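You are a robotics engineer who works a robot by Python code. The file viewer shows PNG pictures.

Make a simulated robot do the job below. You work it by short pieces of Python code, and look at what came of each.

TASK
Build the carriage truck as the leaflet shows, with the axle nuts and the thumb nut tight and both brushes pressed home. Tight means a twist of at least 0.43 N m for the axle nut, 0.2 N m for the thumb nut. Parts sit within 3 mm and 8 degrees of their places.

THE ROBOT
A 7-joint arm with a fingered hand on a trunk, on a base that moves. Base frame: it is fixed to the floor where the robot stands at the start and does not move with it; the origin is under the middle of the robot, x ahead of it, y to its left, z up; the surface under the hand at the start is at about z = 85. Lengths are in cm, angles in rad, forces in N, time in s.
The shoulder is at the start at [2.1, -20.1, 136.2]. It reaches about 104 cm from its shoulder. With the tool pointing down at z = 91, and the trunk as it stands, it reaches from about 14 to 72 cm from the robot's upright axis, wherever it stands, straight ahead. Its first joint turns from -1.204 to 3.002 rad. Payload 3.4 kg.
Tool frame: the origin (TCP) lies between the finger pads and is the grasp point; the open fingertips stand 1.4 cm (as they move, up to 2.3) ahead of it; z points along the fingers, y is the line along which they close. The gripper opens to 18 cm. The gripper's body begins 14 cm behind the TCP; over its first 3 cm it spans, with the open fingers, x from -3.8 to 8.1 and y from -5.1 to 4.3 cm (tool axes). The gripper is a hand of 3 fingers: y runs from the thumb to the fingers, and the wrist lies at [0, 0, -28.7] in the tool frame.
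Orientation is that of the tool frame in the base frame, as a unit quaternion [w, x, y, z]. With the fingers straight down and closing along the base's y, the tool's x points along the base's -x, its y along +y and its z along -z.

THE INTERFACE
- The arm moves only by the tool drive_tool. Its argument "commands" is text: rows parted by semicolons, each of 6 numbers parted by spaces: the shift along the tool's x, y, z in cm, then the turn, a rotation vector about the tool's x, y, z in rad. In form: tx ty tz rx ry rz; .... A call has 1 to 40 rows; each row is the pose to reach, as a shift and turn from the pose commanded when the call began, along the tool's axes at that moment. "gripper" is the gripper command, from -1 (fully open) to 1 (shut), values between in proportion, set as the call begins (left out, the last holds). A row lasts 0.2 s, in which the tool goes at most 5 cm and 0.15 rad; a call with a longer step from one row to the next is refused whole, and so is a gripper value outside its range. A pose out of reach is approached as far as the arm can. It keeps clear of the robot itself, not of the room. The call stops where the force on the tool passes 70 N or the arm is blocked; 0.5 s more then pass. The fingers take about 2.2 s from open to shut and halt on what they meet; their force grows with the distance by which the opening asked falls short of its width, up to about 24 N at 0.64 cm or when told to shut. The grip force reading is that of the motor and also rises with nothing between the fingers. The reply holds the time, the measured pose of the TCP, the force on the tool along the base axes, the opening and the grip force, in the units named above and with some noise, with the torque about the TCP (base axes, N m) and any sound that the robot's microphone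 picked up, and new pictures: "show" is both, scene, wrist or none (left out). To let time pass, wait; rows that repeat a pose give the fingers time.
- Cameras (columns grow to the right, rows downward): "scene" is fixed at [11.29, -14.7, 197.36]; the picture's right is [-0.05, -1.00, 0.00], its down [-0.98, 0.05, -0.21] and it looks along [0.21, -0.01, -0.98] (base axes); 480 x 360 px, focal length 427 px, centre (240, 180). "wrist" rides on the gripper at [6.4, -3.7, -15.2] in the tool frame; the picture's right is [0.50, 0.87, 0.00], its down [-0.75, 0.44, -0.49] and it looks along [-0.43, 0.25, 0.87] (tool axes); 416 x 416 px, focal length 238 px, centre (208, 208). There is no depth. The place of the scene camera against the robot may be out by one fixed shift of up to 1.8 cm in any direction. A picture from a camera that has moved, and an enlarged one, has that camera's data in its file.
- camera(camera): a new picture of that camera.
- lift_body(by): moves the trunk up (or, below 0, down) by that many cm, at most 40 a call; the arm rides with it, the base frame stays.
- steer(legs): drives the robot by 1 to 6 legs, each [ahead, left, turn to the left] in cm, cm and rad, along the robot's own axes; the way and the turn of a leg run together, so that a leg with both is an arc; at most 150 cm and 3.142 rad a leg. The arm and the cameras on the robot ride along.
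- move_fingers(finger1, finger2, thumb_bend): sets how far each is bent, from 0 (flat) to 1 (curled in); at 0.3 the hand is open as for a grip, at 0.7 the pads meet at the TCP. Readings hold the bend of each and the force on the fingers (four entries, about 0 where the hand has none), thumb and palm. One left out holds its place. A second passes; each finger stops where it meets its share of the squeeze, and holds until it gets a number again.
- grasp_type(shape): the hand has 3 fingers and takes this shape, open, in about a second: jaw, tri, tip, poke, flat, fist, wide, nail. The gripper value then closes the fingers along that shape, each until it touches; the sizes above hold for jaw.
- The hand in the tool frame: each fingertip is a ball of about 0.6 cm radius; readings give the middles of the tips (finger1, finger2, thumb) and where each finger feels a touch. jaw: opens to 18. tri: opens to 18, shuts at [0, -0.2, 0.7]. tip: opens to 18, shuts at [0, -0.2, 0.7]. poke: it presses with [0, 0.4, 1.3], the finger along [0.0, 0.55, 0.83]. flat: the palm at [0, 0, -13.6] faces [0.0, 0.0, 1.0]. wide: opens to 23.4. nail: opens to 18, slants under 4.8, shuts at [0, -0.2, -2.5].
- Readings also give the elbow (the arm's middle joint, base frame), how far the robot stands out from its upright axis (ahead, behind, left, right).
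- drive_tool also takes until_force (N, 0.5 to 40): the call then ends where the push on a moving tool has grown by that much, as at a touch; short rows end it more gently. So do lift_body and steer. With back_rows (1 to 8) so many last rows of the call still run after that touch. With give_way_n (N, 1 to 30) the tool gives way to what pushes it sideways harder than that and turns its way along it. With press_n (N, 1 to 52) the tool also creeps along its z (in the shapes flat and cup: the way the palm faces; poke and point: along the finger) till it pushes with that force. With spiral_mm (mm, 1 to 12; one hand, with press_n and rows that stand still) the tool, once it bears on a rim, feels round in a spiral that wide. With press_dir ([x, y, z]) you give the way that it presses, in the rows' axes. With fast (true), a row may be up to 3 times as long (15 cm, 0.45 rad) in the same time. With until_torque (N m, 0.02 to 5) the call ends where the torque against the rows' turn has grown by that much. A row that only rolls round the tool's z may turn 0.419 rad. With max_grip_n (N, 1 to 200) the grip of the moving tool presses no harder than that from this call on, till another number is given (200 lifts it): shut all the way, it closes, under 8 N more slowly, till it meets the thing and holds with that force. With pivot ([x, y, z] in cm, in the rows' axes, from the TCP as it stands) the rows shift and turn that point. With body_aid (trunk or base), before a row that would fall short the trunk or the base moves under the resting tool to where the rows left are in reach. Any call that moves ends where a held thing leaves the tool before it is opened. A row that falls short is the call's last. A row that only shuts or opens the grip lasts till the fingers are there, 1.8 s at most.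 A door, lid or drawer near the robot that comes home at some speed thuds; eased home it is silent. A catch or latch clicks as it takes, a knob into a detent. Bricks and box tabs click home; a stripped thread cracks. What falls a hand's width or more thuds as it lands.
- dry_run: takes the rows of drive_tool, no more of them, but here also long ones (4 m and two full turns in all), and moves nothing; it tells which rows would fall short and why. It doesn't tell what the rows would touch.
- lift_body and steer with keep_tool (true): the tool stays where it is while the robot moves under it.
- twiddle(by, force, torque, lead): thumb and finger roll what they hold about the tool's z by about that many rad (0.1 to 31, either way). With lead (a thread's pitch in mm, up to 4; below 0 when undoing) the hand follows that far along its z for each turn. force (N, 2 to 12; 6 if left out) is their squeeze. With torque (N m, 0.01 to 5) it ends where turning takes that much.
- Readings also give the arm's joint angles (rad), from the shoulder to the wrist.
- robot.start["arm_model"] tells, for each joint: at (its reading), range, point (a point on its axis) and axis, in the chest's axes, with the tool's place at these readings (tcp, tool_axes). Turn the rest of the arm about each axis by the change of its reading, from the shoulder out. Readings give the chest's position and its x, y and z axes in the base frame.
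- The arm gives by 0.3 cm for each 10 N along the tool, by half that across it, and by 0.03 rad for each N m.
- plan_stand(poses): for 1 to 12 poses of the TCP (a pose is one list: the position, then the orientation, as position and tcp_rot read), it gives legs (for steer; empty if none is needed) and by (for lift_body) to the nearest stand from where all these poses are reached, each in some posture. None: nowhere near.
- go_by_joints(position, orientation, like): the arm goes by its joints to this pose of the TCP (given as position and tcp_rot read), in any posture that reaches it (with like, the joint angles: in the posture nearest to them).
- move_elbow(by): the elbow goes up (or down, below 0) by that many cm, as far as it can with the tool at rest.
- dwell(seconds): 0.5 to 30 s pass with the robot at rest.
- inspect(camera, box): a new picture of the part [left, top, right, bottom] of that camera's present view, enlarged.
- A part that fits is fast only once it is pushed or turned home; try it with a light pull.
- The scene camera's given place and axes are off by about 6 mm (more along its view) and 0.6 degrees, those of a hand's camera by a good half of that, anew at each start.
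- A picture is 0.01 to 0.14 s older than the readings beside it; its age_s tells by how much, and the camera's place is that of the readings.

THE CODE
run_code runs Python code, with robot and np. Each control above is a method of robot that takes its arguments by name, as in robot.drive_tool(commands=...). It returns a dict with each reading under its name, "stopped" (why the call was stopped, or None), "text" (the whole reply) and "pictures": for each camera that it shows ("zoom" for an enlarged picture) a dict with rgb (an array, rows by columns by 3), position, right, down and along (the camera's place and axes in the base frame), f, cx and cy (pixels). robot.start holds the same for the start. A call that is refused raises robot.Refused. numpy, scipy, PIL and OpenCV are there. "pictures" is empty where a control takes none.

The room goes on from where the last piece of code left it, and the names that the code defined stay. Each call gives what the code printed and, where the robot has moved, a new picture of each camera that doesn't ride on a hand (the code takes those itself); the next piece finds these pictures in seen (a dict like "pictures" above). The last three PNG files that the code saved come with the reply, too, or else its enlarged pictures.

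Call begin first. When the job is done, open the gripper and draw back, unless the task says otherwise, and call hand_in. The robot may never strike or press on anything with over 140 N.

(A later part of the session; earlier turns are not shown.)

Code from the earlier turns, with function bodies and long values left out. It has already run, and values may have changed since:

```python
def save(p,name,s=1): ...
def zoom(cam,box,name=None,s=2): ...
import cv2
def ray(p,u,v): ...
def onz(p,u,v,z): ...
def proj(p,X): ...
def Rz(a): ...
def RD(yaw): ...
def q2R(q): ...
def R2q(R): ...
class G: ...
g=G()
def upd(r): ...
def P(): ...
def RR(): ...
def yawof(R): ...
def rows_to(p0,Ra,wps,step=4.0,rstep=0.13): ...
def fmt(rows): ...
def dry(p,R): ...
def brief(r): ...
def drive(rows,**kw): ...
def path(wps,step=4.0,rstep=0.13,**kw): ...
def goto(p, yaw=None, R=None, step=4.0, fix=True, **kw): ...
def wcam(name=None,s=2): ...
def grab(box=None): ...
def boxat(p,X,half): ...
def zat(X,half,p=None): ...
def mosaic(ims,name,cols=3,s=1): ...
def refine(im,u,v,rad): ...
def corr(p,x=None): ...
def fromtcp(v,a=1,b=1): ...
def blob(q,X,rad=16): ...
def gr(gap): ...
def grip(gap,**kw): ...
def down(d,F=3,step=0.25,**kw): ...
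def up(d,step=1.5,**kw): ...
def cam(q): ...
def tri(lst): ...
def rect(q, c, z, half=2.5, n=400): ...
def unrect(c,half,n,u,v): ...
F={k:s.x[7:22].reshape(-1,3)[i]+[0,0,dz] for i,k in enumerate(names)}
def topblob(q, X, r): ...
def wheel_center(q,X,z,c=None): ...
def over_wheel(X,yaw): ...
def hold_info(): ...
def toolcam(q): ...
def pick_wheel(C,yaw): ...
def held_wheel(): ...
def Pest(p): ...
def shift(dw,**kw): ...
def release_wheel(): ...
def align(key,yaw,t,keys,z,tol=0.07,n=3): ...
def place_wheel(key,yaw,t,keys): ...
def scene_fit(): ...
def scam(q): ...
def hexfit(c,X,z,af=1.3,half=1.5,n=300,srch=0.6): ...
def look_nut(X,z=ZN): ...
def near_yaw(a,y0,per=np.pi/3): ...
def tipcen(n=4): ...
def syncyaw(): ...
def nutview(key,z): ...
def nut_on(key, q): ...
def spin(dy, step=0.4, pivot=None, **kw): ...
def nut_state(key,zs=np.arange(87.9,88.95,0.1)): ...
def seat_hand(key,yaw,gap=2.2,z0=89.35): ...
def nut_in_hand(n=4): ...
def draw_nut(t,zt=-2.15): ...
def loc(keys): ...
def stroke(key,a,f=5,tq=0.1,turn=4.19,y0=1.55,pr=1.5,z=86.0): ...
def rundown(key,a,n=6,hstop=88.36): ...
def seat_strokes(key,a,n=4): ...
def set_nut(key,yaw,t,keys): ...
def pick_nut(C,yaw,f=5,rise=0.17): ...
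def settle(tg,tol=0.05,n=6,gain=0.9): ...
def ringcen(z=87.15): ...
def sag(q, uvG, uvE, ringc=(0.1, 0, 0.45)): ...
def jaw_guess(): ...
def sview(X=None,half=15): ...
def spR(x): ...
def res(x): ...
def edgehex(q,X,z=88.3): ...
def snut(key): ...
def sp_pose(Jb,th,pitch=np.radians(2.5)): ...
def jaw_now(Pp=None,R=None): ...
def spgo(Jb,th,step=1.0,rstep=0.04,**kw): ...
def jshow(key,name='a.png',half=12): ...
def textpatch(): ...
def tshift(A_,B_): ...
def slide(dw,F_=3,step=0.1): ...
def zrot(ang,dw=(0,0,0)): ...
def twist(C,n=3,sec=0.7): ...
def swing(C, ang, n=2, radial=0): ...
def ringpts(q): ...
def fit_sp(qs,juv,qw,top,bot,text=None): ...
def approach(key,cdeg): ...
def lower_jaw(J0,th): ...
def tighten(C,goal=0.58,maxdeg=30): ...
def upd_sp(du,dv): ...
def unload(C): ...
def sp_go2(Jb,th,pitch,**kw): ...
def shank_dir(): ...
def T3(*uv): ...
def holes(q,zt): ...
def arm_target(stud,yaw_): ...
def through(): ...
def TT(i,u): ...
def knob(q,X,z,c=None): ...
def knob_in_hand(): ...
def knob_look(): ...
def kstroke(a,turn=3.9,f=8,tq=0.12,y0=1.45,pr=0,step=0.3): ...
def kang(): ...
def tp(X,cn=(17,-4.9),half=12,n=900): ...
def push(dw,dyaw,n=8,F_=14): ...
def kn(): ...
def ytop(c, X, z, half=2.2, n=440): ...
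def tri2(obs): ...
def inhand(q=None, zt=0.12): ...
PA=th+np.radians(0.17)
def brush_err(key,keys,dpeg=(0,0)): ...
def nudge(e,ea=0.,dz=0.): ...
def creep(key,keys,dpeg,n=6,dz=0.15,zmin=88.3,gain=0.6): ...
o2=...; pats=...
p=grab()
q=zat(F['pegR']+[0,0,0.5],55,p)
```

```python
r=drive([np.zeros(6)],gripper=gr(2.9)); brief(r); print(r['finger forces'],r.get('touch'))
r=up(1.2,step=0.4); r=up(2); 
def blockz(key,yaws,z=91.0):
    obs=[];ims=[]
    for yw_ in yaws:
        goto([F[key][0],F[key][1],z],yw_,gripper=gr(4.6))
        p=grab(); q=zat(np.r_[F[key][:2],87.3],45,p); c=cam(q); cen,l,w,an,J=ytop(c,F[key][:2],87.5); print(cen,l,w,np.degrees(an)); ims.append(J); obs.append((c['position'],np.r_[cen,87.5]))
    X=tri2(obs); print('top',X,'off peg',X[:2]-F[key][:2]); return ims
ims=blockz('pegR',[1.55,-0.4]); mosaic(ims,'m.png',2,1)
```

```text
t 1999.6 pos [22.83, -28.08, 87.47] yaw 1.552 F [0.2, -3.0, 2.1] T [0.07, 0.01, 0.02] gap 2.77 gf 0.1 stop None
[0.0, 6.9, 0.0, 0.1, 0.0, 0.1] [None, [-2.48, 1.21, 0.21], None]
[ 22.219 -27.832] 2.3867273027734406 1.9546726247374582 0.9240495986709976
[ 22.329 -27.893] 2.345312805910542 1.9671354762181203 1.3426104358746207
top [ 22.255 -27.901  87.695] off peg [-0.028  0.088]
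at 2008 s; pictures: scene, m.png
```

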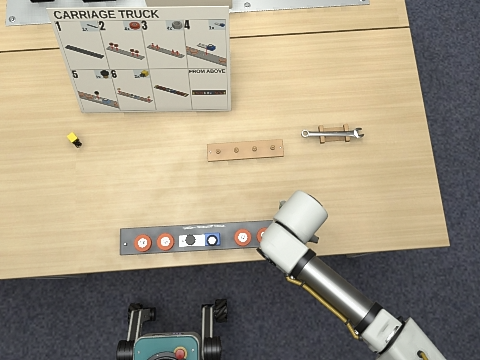

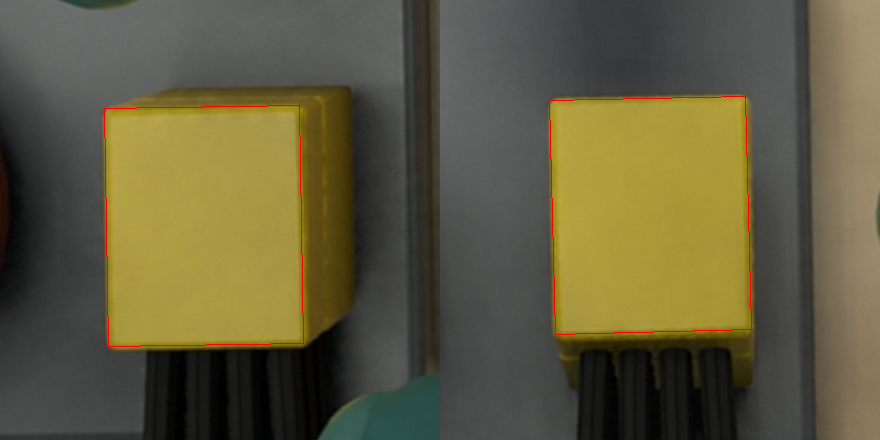

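```python
def press_setup(X,yaw):
    r=goto([X[0],X[1],91.5],yaw)
    r=drive([np.zeros(6)],gripper=1,max_grip_n=6); print(r['finger_gap'],r['fingertips'],r['finger forces'])
    r=goto([X[0],X[1],89.7],fix=False); settle([X[0],X[1],89.7],tol=0.07,n=3)
    r=down(1.0,F=2.5,step=0.1); brief(r); print(r['finger forces'],r.get('touch'))
def state(tag=''):
    ps=[grab() for i in range(2)]; r=g.last
    print(tag,'P',np.mean([Pest(p) for p in ps],0).round(2),'F',r['mean force'],'ff',r['finger forces'],'tips',r['fingertips'])
    return ps[-1]
def sounds(r):
    return [l for l in r['text'].split('\n') if any(w in l.lower() for w in ['sound','click','hear','crack','thud','snap'])]
press_setup([22.25,-27.92],0.0); p=state('touch')
for i in range(4):
    r=down(0.25,F=12,step=0.05); print(r['wrist_force'],r['stopped'],sounds(r)); p=state(i)
    if g.last['mean force'][2]>24 or sounds(r): break
q=zat(F['pegR']+[0,0,0.5],55,p); save(q,'z.png',2)
```

```text
0.01 [[0.41, 0.33, 0.83], [-0.59, 0.44, 0.84], [0.06, -0.38, 0.79]] [0.0, 0.0, 0.0, 0.1, 0.1, 0.0]
settled [ 22.174 -28.015  89.712] 0
t 2016.4 pos [22.15, -27.97, 89.23] yaw 0.004 F [-1.0, 0.6, 1.2] T [0.01, 0.02, 0.01] gap 0.01 gf 6.5 stop stopped in row 9: the force on the tool changed by as much as was asked; the commanded pose now lies on the row's line, as far along as the tool got
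[0.0, 0.0, 0.0, 0.0, 0.0, 0.1] None
touch P [ 22.1  -27.99  89.12] F [-0.21, 0.67, 1.13] ff [0.0, 0.1, 0.1, 0.0, 0.0, 0.0] tips [[0.42, 0.43, 0.8], [-0.57, 0.3, 0.71], [0.06, -0.38, 0.79]]
[-2.6, 0.1, 5.2] None []
0 P [ 22.14 -27.97  89.1 ] F [-2.17, 0.44, 5.72] ff [0.1, 0.0, 0.0, 0.1, 0.1, 0.0] tips [[0.43, 0.27, 0.76], [-0.57, 0.3, 0.71], [0.06, -0.38, 0.79]]
[-1.8, 2.0, 9.1] None []
1 P [ 22.24 -28.05  89.06] F [-1.85, 0.44, 9.87] ff [0.0, 0.1, 0.0, 0.0, 0.1, 0.0] tips [[0.43, 0.27, 0.76], [-0.57, 0.3, 0.71], [0.06, -0.38, 0.79]]
[-2.8, 2.2, 14.4] None []
2 P [ 22.25 -28.06  89.04] F [-2.8, 1.58, 13.82] ff [18.9, 0.1, 0.1, 0.1, 0.0, 0.0] tips [[0.42, 0.4, 0.69], [-0.57, 0.3, 0.71], [-0.09, -0.39, 0.64]]
[-4.6, 0.7, 20.6] None []
3 P [ 22.27 -28.05  89.02] F [-5.55, 0.12, 19.9] ff [20.6, 0.0, 0.1, 0.0, 0.1, 0.0] tips [[0.43, 0.31, 0.72], [-0.57, 0.3, 0.71], [-0.09, -0.39, 0.64]]
at 2026 s; pictures: scene, z.png
```

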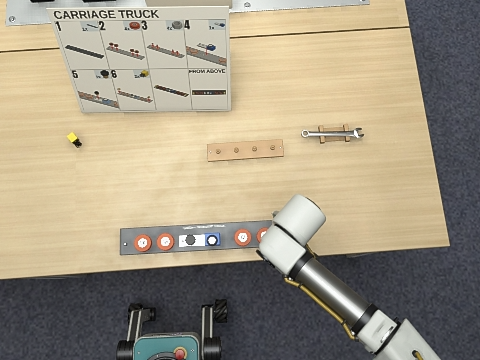

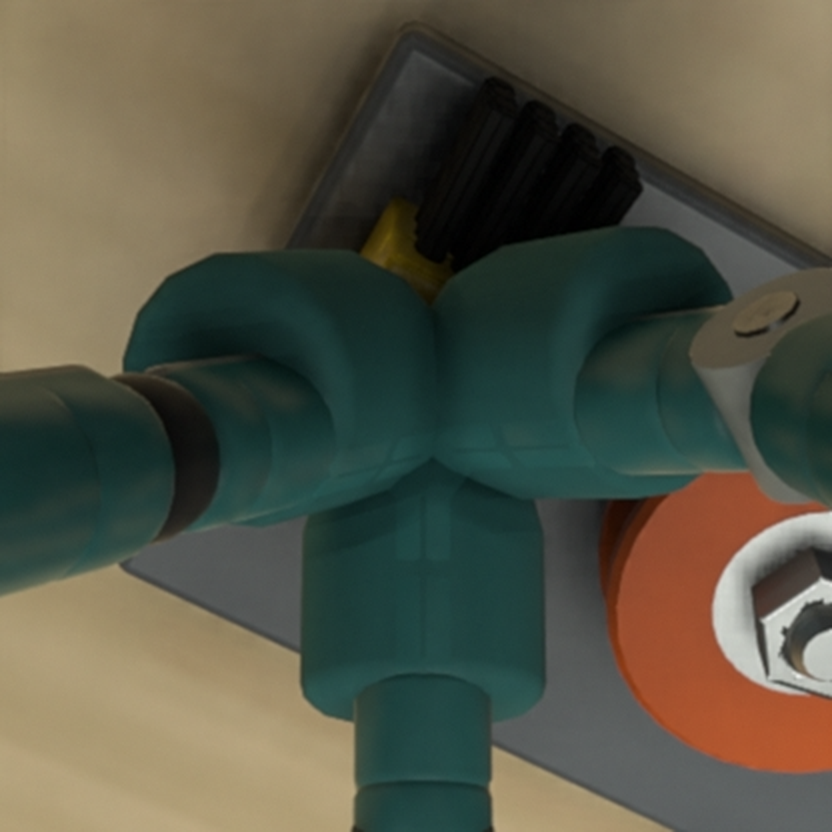

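```python
def pstep(d=0.25):
    Fm=np.array(g.last.get('mean force') or g.last['wrist_force']); v=RR().T@np.r_[np.clip(Fm[:2]*0.02,-.12,.12),-d]
    return drive([np.r_[v*(i+1)/5,0,0,0] for i in range(5)],until_force=14)
p=state('now')
for i in range(6):
    r=pstep(); print(r['wrist_force'],r['stopped'],sounds(r)); s1=sounds(r); p=state(i)
    if g.last['mean force'][2]>42 or s1 or g.last['finger_gap']>0.5: break
print(g.last['text'])
q=zat(F['pegR']+[0,0,0.5],55,p); save(q,'z.png',2)
```

```text
now P [ 22.28 -28.05  89.02] F [-5.34, 0.12, 20.03] ff [20.5, 0.0, 0.1, 0.0, 0.0, 0.1] tips [[0.43, 0.31, 0.72], [-0.57, 0.3, 0.71], [-0.09, -0.39, 0.64]]
[-3.0, -0.1, 23.5] None []
0 P [ 22.3  -28.04  88.98] F [-2.69, 0.07, 23.5] ff [20.9, 0.1, 0.0, 0.0, 18.2, 0.0] tips [[0.43, 0.31, 0.72], [-0.57, 0.3, 0.71], [-0.09, -0.39, 0.64]]
[-4.0, -0.1, 28.9] None []
1 P [ 22.17 -27.98  89.02] F [-2.8, -0.45, 29.23] ff [22.7, 0.0, 0.0, 0.0, 20.6, 0.0] tips [[0.43, 0.31, 0.72], [-0.57, 0.3, 0.71], [-0.09, -0.39, 0.64]]
[-3.3, -0.5, 33.2] None []
2 P [ 22.17 -27.98  89.01] F [-3.51, -0.68, 32.89] ff [23.9, 0.0, 0.0, 0.0, 22.5, 0.0] tips [[0.43, 0.31, 0.72], [-0.57, 0.3, 0.71], [-0.09, -0.39, 0.64]]
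[-2.9, 0.0, 37.0] None []
3 P [ 22.17 -27.97  89.01] F [-2.98, 0.16, 36.99] ff [25.1, 13.4, 0.0, 0.0, 23.8, 0.1] tips [[0.39, 0.39, 0.72], [-0.57, 0.3, 0.71], [-0.02, -0.31, 0.67]]
[-3.0, -0.2, 42.5] None []
4 P [ 22.17 -28.01  88.93] F [-3.8, 0.03, 42.85] ff [26.6, 14.8, 0.1, 0.0, 26.2, 0.0] tips [[0.4, 0.41, 0.61], [-0.48, 0.37, 0.54], [-0.02, -0.31, 0.67]]
time: 2038.9
position: [22.2, -28.01, 88.98]
tcp_rot: [0.009, -0.002, 1.0, -0.004]
wrist_force: [-3.4, 0.2, 42.8]
mean force: [-3.8, 0.03, 42.85]
wrist_torque: [0.01, 0.12, 0.0]
finger_gap: 0.01
finger_force: 6.0
shape: tip
bend: [0.7, 0.7, 0.71]
finger forces: [26.6, 14.8, 0.1, 0.0, 26.2, 0.0]
fingertips: [[0.4, 0.41, 0.61], [-0.48, 0.37, 0.54], [-0.02, -0.31, 0.67]]
touch: [[0.33, 0.13, 0.98], [-0.37, 0.36, 1.01], [0.09, -0.24, 1.13]]
joint angles: [0.698, 1.239, -1.161, 2.035, 1.119, -1.307, -0.778]
elbow: [-8.85, -45.3, 127.72]
trunk travel left (down, up): [-49.4, 4.9]
robot x, y, heading: [-21.26, 10.55, -0.007]
stands out: [49.4, 28.7, 26.3, 63.5]
chest position: [-21.84, 10.29, 138.88]
chest axes: [[1.0, -0.0045, 0.0013], [0.0045, 1.0, 0.0011], [-0.0013, -0.0011, 1.0]]
at 2039 s; pictures: scene, z.png
```

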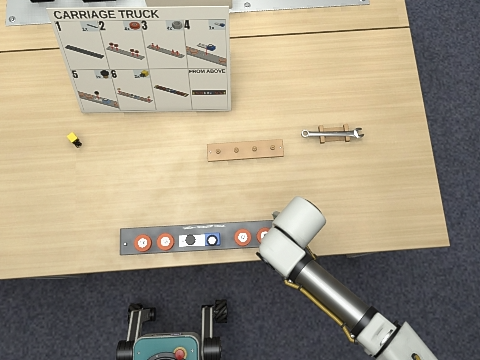

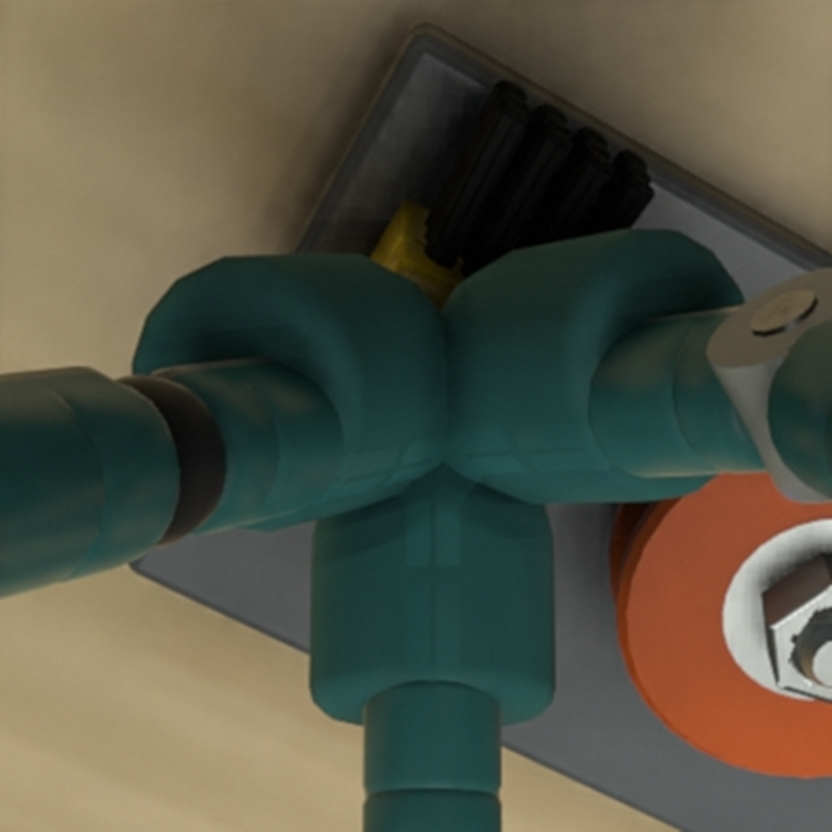

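```python
_upd0=upd
def upd(r):
    s=sounds(r)
    if s: print('SOUND',r.get('time'),s)
    return _upd0(r)
r=up(1.0,step=0.2); r=up(1.5,step=0.3); brief(r)
def touchz(X,z0,n=2):
    out=[]
    for i in range(n):
        goto([X[0],X[1],z0+0.6]); r=down(1.2,F=2,step=0.06)
        ps=[Pest(grab()) for j in range(1)]; out.append((round(ps[0][2],2),round(r['position'][2],2),g.last['mean force'][2],round(np.mean(np.array(g.last['fingertips'])[:,2]),2))); up(0.5)
    print('touch',X,out); return out
o1=touchz([22.25,-27.92],89.1,3)
r=goto([22.25,-27.92,91]); r=goto([25.3,-28.2,91])
p=grab(); q=zat(F['pegR']+[1,0,0],70,p); save(q,'z.png',2)
```

```text
t 2041.4 pos [21.83, -28.04, 89.43] yaw 0.004 F [0.0, -1.0, -0.2] T [0.01, 0.01, -0.02] gap 0.01 gf 6.3 stop None
touch [22.25, -27.92] [(np.float64(89.13), 89.09, 0.77, np.float64(0.71)), (np.float64(89.11), 89.08, 1.41, np.float64(0.71)), (np.float64(89.14), 89.07, 1.56, np.float64(0.71))]
at 2061 s; pictures: scene, z.png
```

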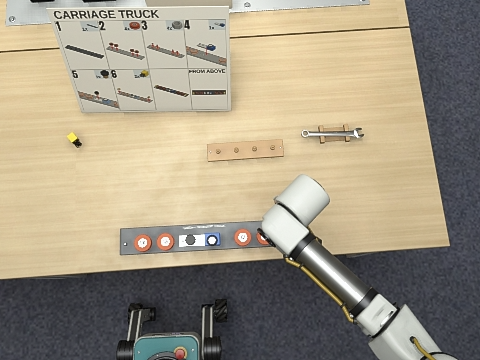

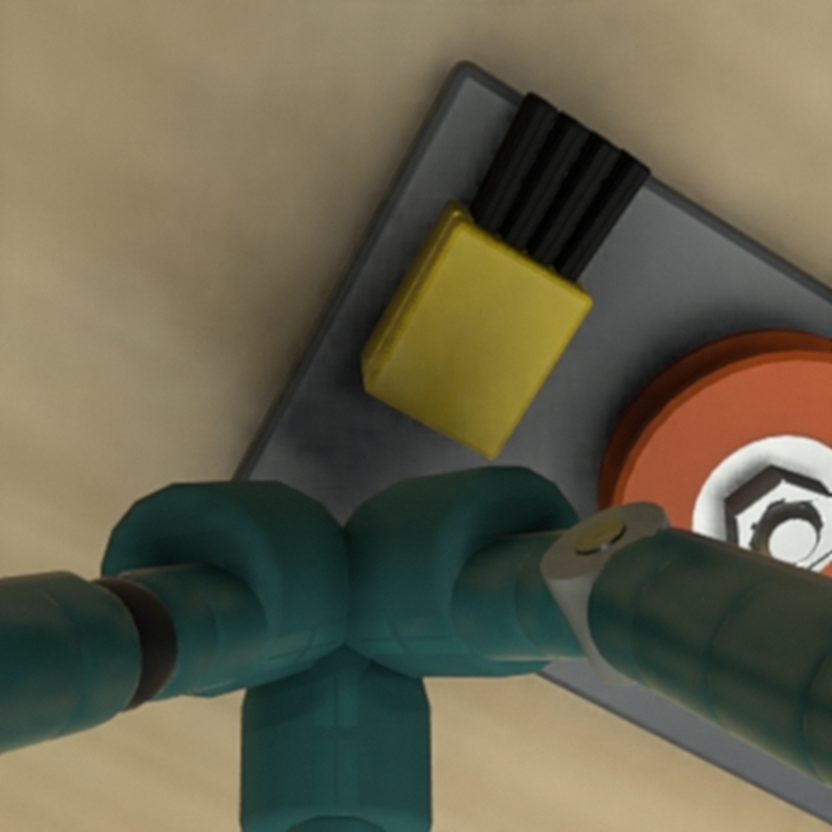

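```python
r=goto([30.5,-28,91]); o2=touchz([30.5,-28],86.35,2)
r=goto([30.5,-28,91]); r=goto([30.5,-13,91]); o3=touchz([30.5,-13],86.35,2)
r=goto([30.5,-13,91]); r=goto([24.6,-12.9,91],-0.524); o4=touchz([24.6,-12.9],87.15,2)
r=goto([24.6,-12.9,93])
print(dry([22.5,-48,88],RD(np.radians(60))))
```

```text
touch [30.5, -28] [(np.float64(86.55), 86.53, 1.51, np.float64(0.72)), (np.float64(86.54), 86.59, 1.46, np.float64(0.72))]
touch [30.5, -13] [(np.float64(86.48), 86.52, 1.06, np.float64(0.72)), (np.float64(86.48), 86.5, 0.86, np.float64(0.72))]
touch [24.6, -12.9] [(np.float64(87.75), 87.73, 0.74, np.float64(0.7)), (np.float64(87.8), 87.77, 0.38, np.float64(0.7))]
every row is in reach
fingertips at the last pose, as now bent (base frame): [[22.0, -48.0, 87.3], [22.5, -47.3, 87.4], [22.8, -48.1, 87.4]]
at 2101 s; pictures: scene
```

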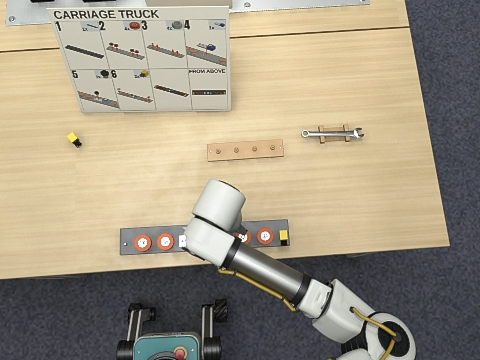

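```python
print(dry([26,-56,88],RD(np.radians(40))))
r=goto([26,-35,94],np.radians(40)); r=goto([26,-56,92]); r=goto([26,-56,88]); brief(r)
p=grab(); save(p,'w.png',2); q=zat(np.r_[F['pegR'][:2],86.2],30,p); save(q,'z.png',2); qside=cam(q); print(qside['position'])
save(rect(qside,F['pegR'],85.85,3,900),'a.png')
```

```text
every row is in reach
fingertips at the last pose, as now bent (base frame): [[25.5, -55.8, 87.3], [26.2, -55.3, 87.4], [26.2, -56.2, 87.4]]
t 2108.3 pos [26.04, -56.1, 87.97] yaw 0.698 F [0.4, -0.2, 0.9] T [0.01, -0.02, -0.04] gap 0.01 gf 6.3 stop None
[ 23.592 -62.812 102.882]
at 2109 s; pictures: scene, w.png, z.png, a.png
```

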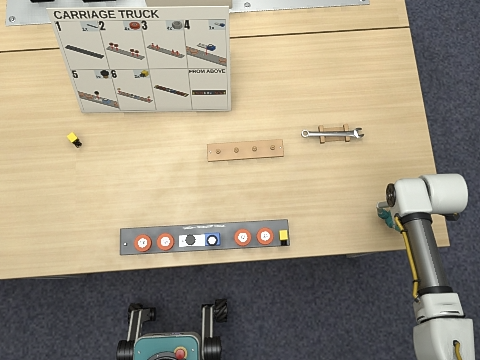

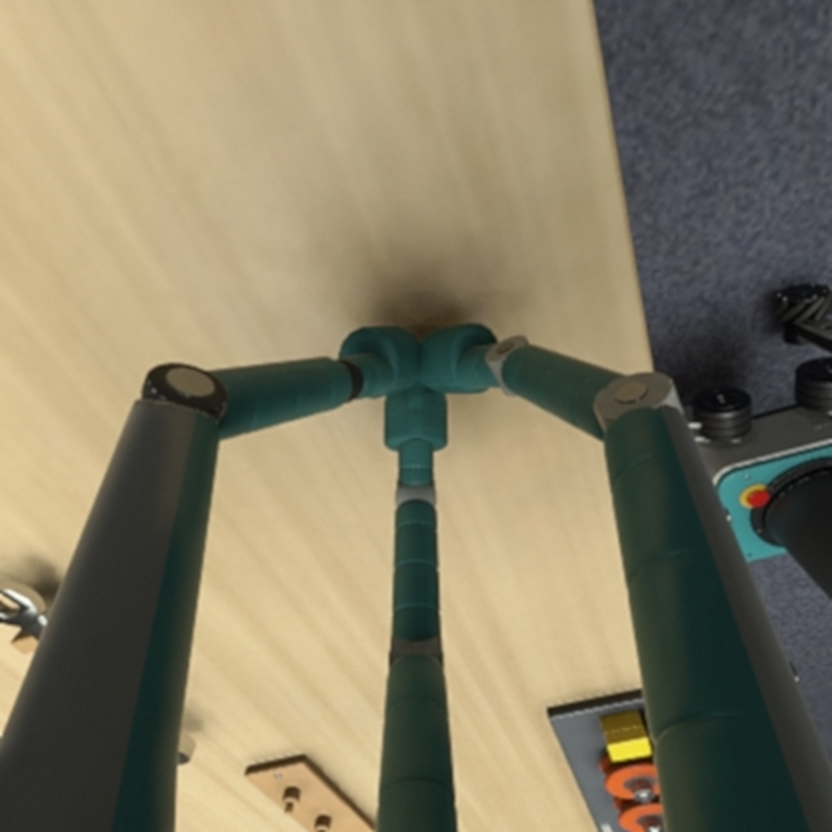

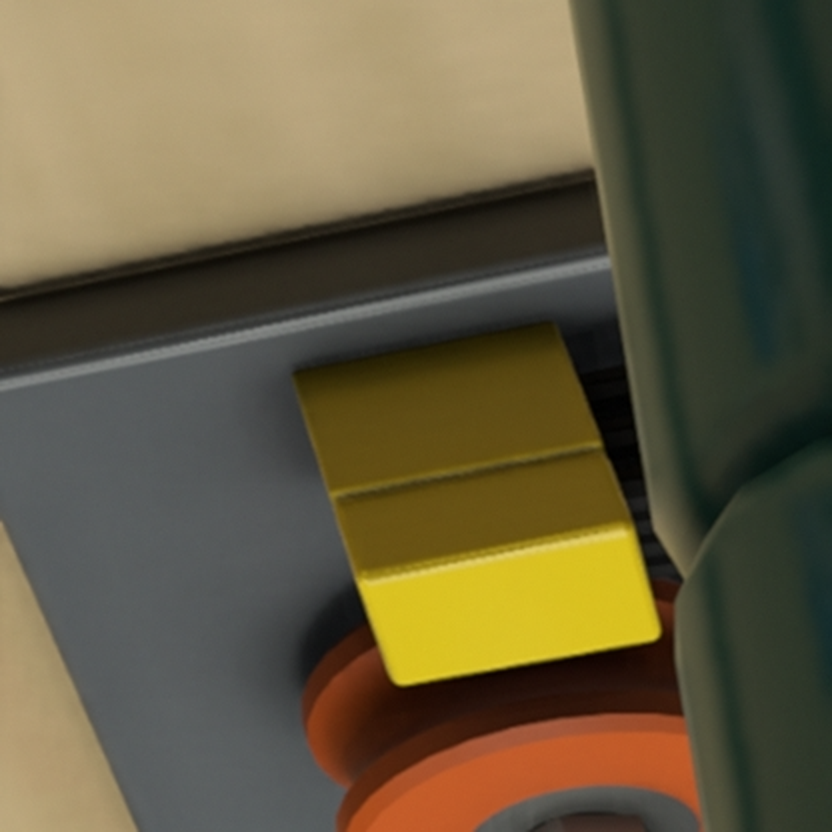

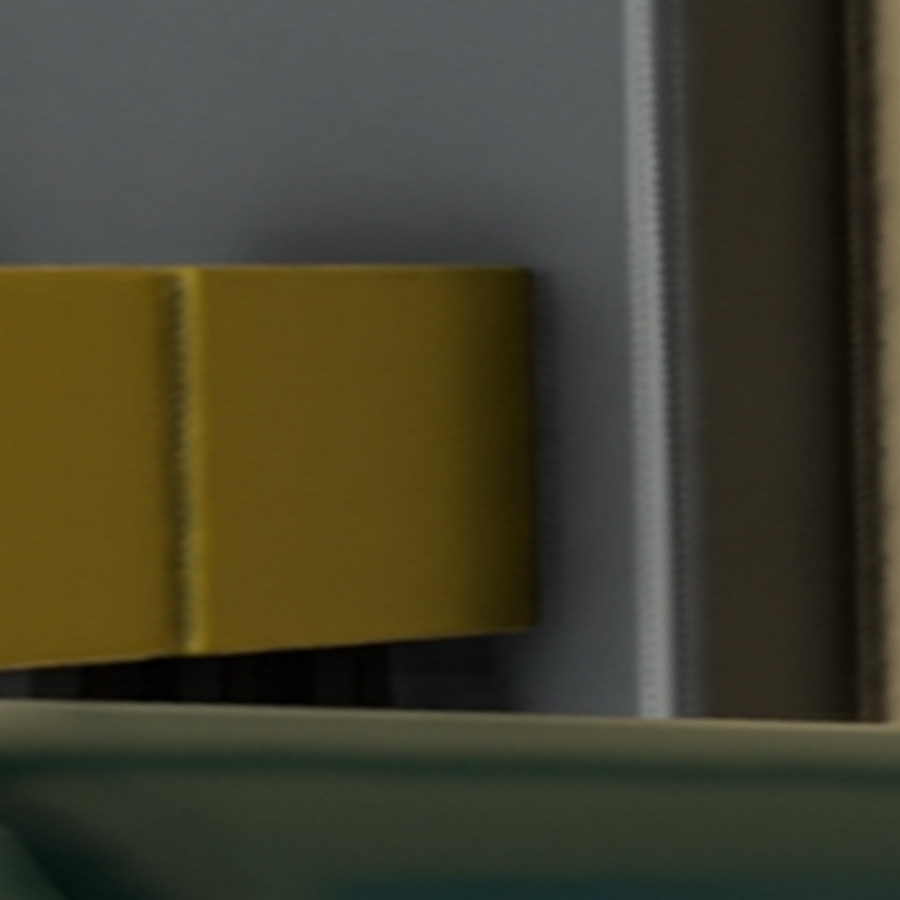

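```python
r=goto([26,-56,93]); r=goto([22.75,-27.93,93],np.pi/2+PA,gripper=gr(3.1)); r=goto([22.75,-27.93,89.6]); settle([22.72,-27.93,89.5],tol=0.06,n=3)
r=down(1.45,F=2,step=0.15); brief(r); print(r['finger forces'])
r=drive([np.zeros(6)],gripper=1,max_grip_n=7); print(r['finger_gap'],r['finger forces'],r.get('touch'))
p=state('grip'); q=zat(F['pegR']+[0,0,0.5],55,p); save(q,'z.png',2)
```

```text
settled [ 22.693 -27.907  89.46 ] 0
t 2117.8 pos [22.67, -27.98, 88.12] yaw 1.591 F [-0.5, -1.1, -0.4] T [0.02, 0.03, 0.0] gap 3.03 gf 0.1 stop None
[0.0, 0.3, 0.0, 0.1, 0.0, 0.0]
1.74 [4.1, 4.3, 0.0, 0.0, 4.4, 0.0] [[0.88, 0.6, 0.67], [-1.16, 0.81, 0.75], [0.02, -0.72, 0.71]]
grip P [ 22.87 -27.99  87.98] F [0.75, 0.04, -0.05] ff [5.2, 5.4, 0.0, 0.0, 5.9, 0.0] tips [[1.35, 0.54, 0.75], [-1.5, 0.71, 0.68], [0.04, -1.19, 0.52]]
at 2120 s; pictures: scene, z.png
```

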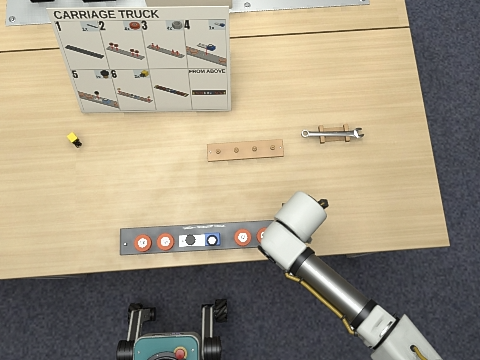

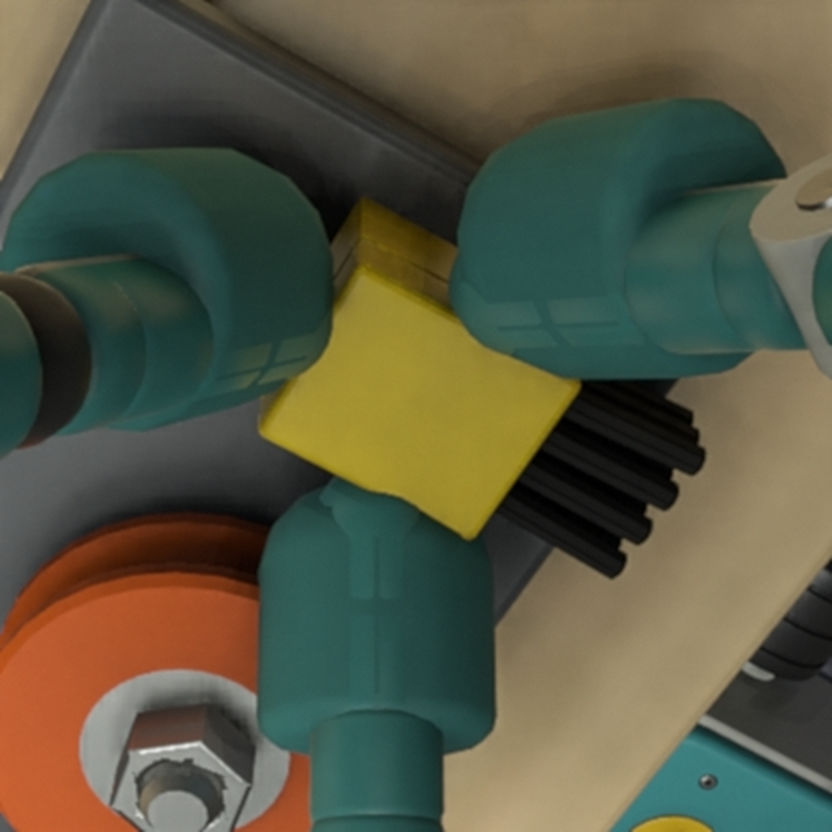

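```python
for i in range(6):
    r=up(0.07,step=0.07); p=state(i)
    if g.last['mean force'][2]<-2.5: break
(o2,q2)=inhand(); print(o2[:3],np.degrees(o2[3])); save(q2,'z.png',2)
```

```text
0 P [ 22.87 -28.    87.97] F [1.3, 0.1, 0.36] ff [5.7, 5.6, 0.0, 0.0, 5.9, 0.0] tips [[1.35, 0.54, 0.75], [-1.5, 0.71, 0.68], [0.04, -1.19, 0.52]]
1 P [ 22.87 -27.98  88.03] F [1.06, 0.62, -3.13] ff [5.5, 5.5, 0.1, 0.0, 5.8, 0.1] tips [[1.32, 0.69, 0.71], [-1.5, 0.71, 0.68], [-0.1, -1.12, 0.69]]
(array([0.03 , 0.374], dtype=float32), np.float32(2.282958), np.float32(1.8603705)) 89.321976
at 2123 s; pictures: scene, z.png
```

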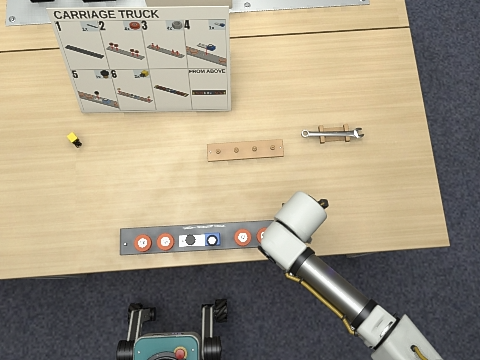

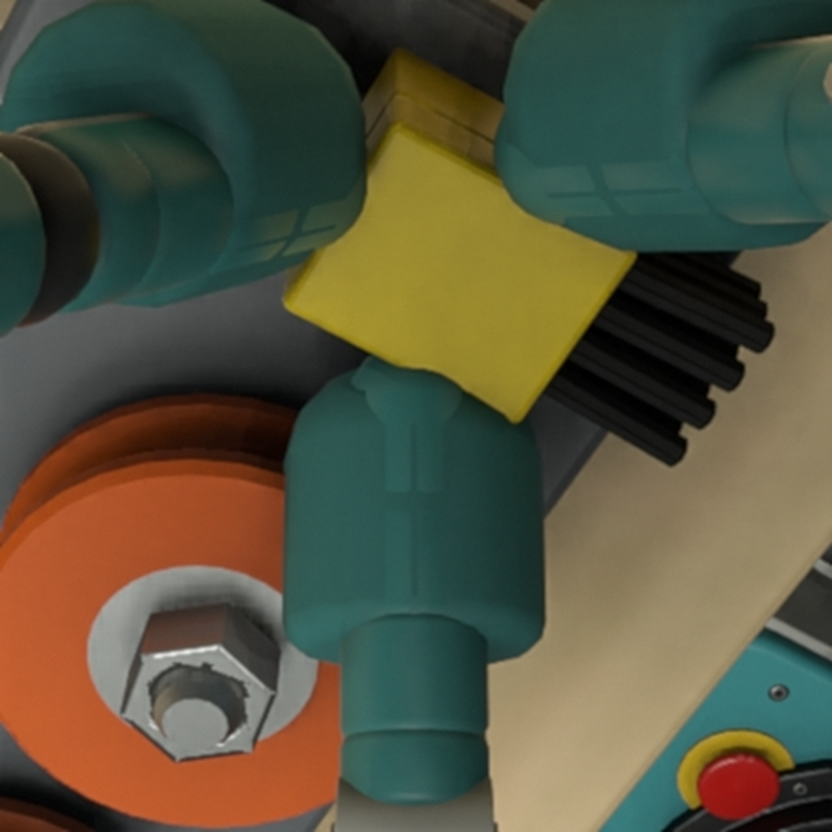

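```python
r=down(0.07,F=3,step=0.07); r=drive([np.zeros(6)],gripper=gr(2.9)); brief(r)
r=up(1.2,step=0.4); r=up(5)
r=goto([26,-10,99],0.3,gripper=gr(4.6))
for yw_ in [-2.5,-1.0,0.0,1.0]:
    print(yw_,dry([51.4,28.2,87],RD(yw_))[:200])
print(robot.plan_stand(poses=[[51.4,28.2,87,0,0,1,0],[21.7,13,88,0,0,1,0]])['text'])
```

```text
t 2124.9 pos [22.67, -28.08, 88.32] yaw 1.591 F [0.5, 0.2, 0.8] T [-0.03, -0.01, 0.03] gap 2.99 gf 0.1 stop None
-2.5 would fall short: row 5, 6 (row 5: the arm is stretched; short by 1.7 cm and 0.105 rad; the last pose is in reach with the trunk moved by -30.0 cm; with body_aid the robot looks for a place from which
-1.0 would fall short: row 4 (row 4: the arm is stretched; short by 9.5 cm and 0.262 rad; the last pose is in reach with the trunk moved by -30.0 cm; with body_aid the robot looks for a place from which th
0.0 would fall short: row 4 (row 4: the arm is stretched; short by 9.4 cm and 0.07 rad; the last pose is in reach with the trunk moved by -30.0 cm; with body_aid the robot looks for a place from which the
1.0 would fall short: row 4 (row 4: the arm is stretched; short by 9.4 cm and 0.14 rad; the last pose is in reach with the trunk moved by -30.0 cm; with body_aid the robot looks for a place from which the
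legs: [[22.5, 15.0, 0.0]]
by: 0.0
at 2131 s; pictures: scene
```

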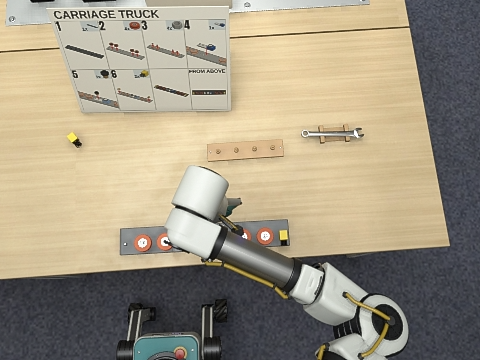

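```python
r=upd(robot.steer(legs=[[5,26,0.007]])); print(r['stopped'],r['robot x, y, heading'],r['position']); syncyaw()
a=zoom('scene',[50,120,98,156],'z.png',1.5)
o=ytop(scam(a),[51.4,28.2],86.75); print(o[:3],np.degrees(o[3])); save(o[4],'m.png')
for yw_ in [-2.0,-1.0,0.05,1.0,2.1]:
    print(yw_,dry([51.4,28.2,87],RD(yw_))[:150])
```

```text
None [-16.26, 36.65, 0.002] [31.36, 17.18, 99.07]
(array([51.296, 28.088], dtype=float32), np.float32(2.3608174), np.float32(1.9416673)) 39.025665
-2.0 every row is in reach
fingertips at the last pose, as now bent (base frame): [[53.7, 29.2, 86.3], [51.6, 24.7, 86.2], [48.6, 28.8, 86.3]]
-1.0 every row is in reach
fingertips at the last pose, as now bent (base frame): [[51.2, 30.5, 86.3], [53.9, 26.3, 86.3], [48.8, 26.0, 86.2]]
0.05 every row is in reach
fingertips at the last pose, as now bent (base frame): [[48.7, 29.0, 86.3], [53.7, 29.2, 86.3], [51.4, 24.7, 86.2]]
1.0 every row is in reach
fingertips at the last pose, as now bent (base frame): [[48.7, 26.3, 86.3], [51.4, 30.5, 86.3], [53.7, 26.0, 86.3]]
2.1 every row is in reach
fingertips at the last pose, as now bent (base frame): [[51.2, 24.7, 86.2], [48.7, 29.0, 86.3], [53.8, 29.0, 86.3]]
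at 2133 s; pictures: scene, z.png, m.png
```

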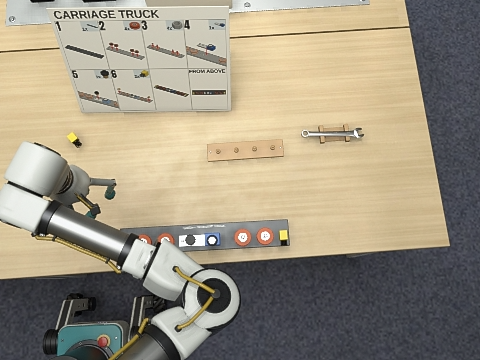

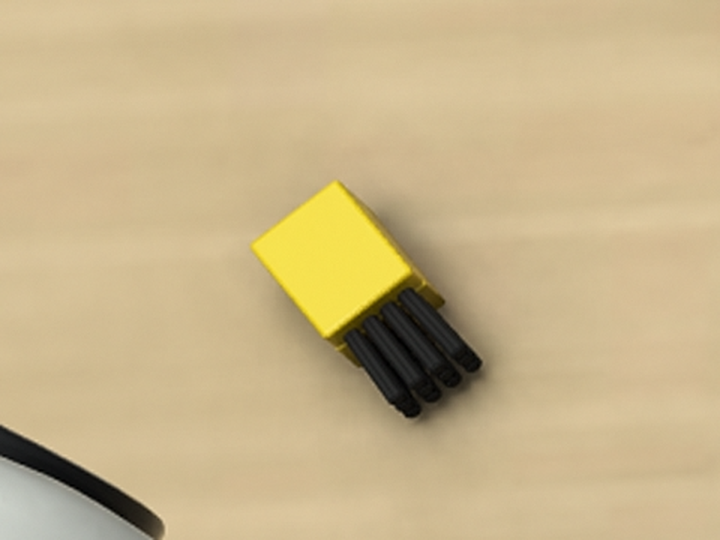

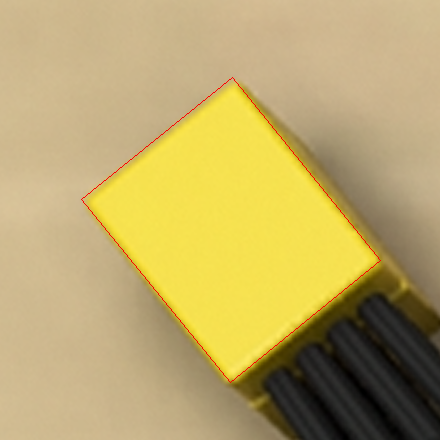

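```python
BC=np.array([51.3,28.1]); yaw=np.radians(39-150)
print(dry([21.7,13,88],RD(np.radians(-149)))[:200])
r=goto([45,27,98],yaw); r=goto([BC[0],BC[1],95],yaw); r=goto([BC[0],BC[1],90],yaw); brief(r)
p=grab(); q=zat([BC[0],BC[1],86.5],45,p); cen,l,w,an,J=ytop(cam(q),BC,86.75); print(cen,l,w,np.degrees(an)); save(J,'m.png'); save(p,'w.png',2)
```

```text
every row is in reach
fingertips at the last pose, as now bent (base frame): [[24.5, 12.4, 87.1], [20.2, 9.8, 87.1], [20.1, 14.8, 87.2]]
t 2143.0 pos [51.14, 27.93, 90.14] yaw -1.938 F [0.0, 0.5, 0.3] T [-0.05, 0.01, -0.06] gap 4.7 gf 0.0 stop None
[51.384 28.09 ] 2.3797066702863905 2.0042952245117385 38.99099648579936
at 2144 s; pictures: scene, m.png, w.png
```

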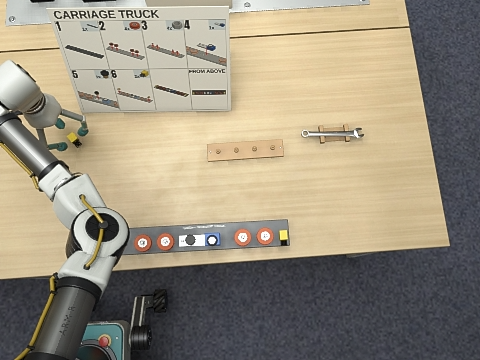

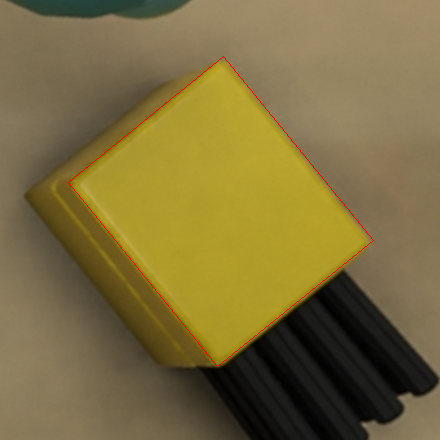

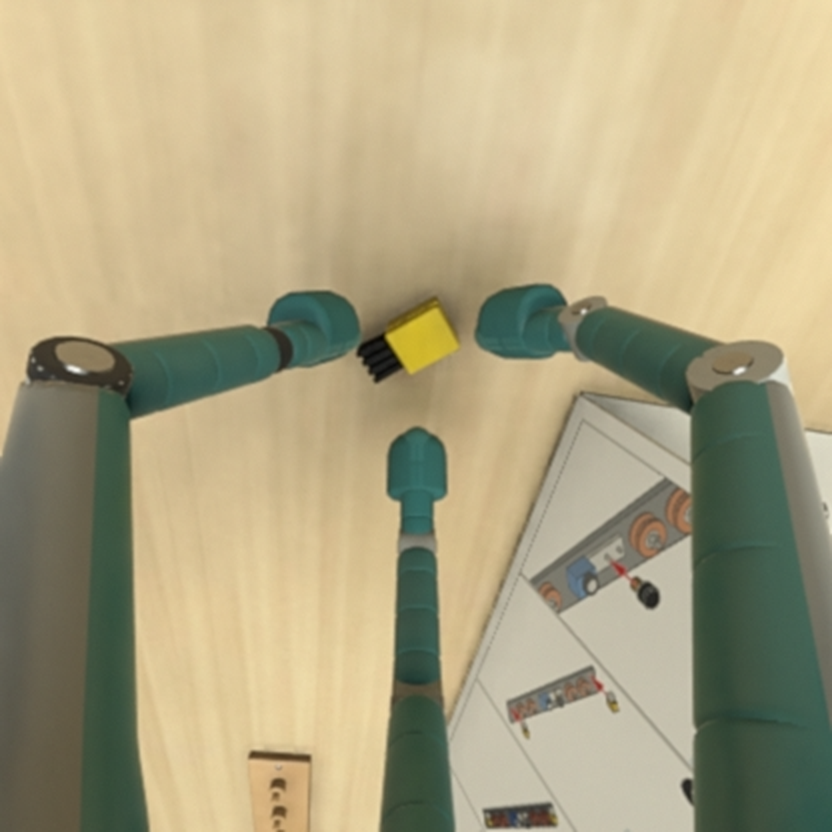

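```python
BC=np.array([51.38,28.09]); bd=np.radians(39); G_=BC+0.4*np.array([np.cos(bd),np.sin(bd)])
r=goto([G_[0],G_[1],88.6],yaw,gripper=gr(4.0)); settle([G_[0],G_[1],88.5],tol=0.07,n=2)
r=down(1.5,F=2,step=0.25); brief(r)
r=down(1.0,F=1.5,step=0.08); brief(r); zt_=Pest(grab())[2]; print('table at',zt_)
settle([G_[0],G_[1],zt_+0.5],n=4)
p=grab(); q=zat([BC[0],BC[1],86.5],50,p); cen,l,w,an,J0=ytop(cam(q),BC,86.75); print(cen,l,w,np.degrees(an),'rel',cen-Pest(p)[:2])
save(q,'z.png',2)
```

```text
settled [51.698 28.315 88.48 ] 0
t 2147.3 pos [51.85, 28.29, 87.09] yaw -1.941 F [-0.1, -0.4, 0.0] T [0.02, -0.01, -0.01] gap 4.1 gf 0.1 stop None
t 2150.2 pos [51.82, 28.4, 86.32] yaw -1.941 F [0.5, 0.2, 0.8] T [-0.04, -0.02, 0.01] gap 4.12 gf 0.0 stop stopped in row 12: the force on the tool changed by as much as was asked; the commanded pose now lies on the row's line, as far along as the tool got
table at 86.44802222480932
settled [51.633 28.405 86.985] 3
[51.415 28.04 ] 2.391771021440632 2.0035775887276532 38.65980825409008 rel [-0.218 -0.37 ]
at 2155 s; pictures: scene, z.png
```

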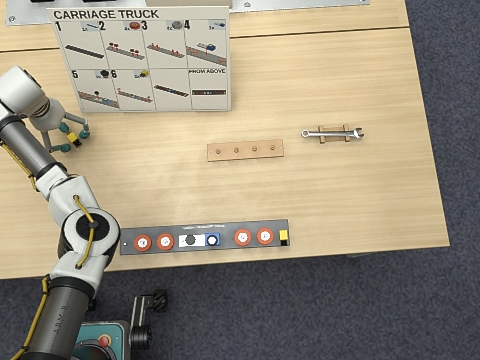

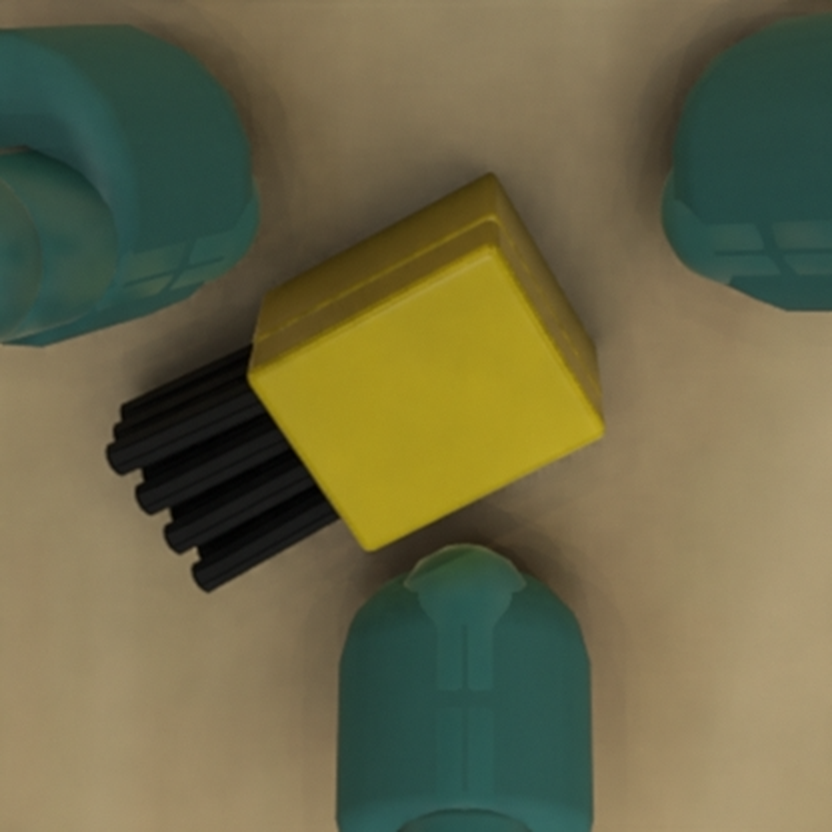

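```python
r=drive([np.zeros(6)],gripper=1,max_grip_n=7); print(r['finger_gap'],r['finger forces'],r['fingertips'],r.get('touch'),r['wrist_force'])
p=grab(); print(Pest(p))
(o,q)=inhand(zt=0.18); print(o[:3],np.degrees(o[3])); 
r=up(1.6,step=0.8); r=up(4); brief(r); print(r['finger forces'])
(o2,q2)=inhand(zt=0.18); print(o2[:3],np.degrees(o2[3])); mosaic([o[4],o2[4]],'m.png',2,1); save(q2,'z.png',2)
```

```text
1.89 [0.4, 0.6, 0.0, 0.1, 0.5, 0.0] [[0.89, 0.52, 0.75], [-1.5, 0.82, 0.86], [0.01, -1.9, 0.71]] [[0.43, 0.25, 0.82], [-1.16, 0.32, 0.78], [-0.29, -1.37, 0.78]] [-0.4, 0.0, 0.5]
[51.628 28.41  86.98 ]
(array([ 0.731, -0.355], dtype=float32), np.float32(2.339639), np.float32(1.9871993)) 152.24147
t 2159.2 pos [51.63, 28.29, 92.51] yaw -1.941 F [0.2, -0.2, 0.9] T [0.01, -0.02, -0.01] gap 2.01 gf 6.9 stop None
[4.1, 6.8, 0.0, 0.0, 6.5, 0.0]
(array([ 0.777, -0.359], dtype=float32), np.float32(2.3716276), np.float32(1.9970355)) 151.78264
at 2159 s; pictures: scene, m.png, z.png
```

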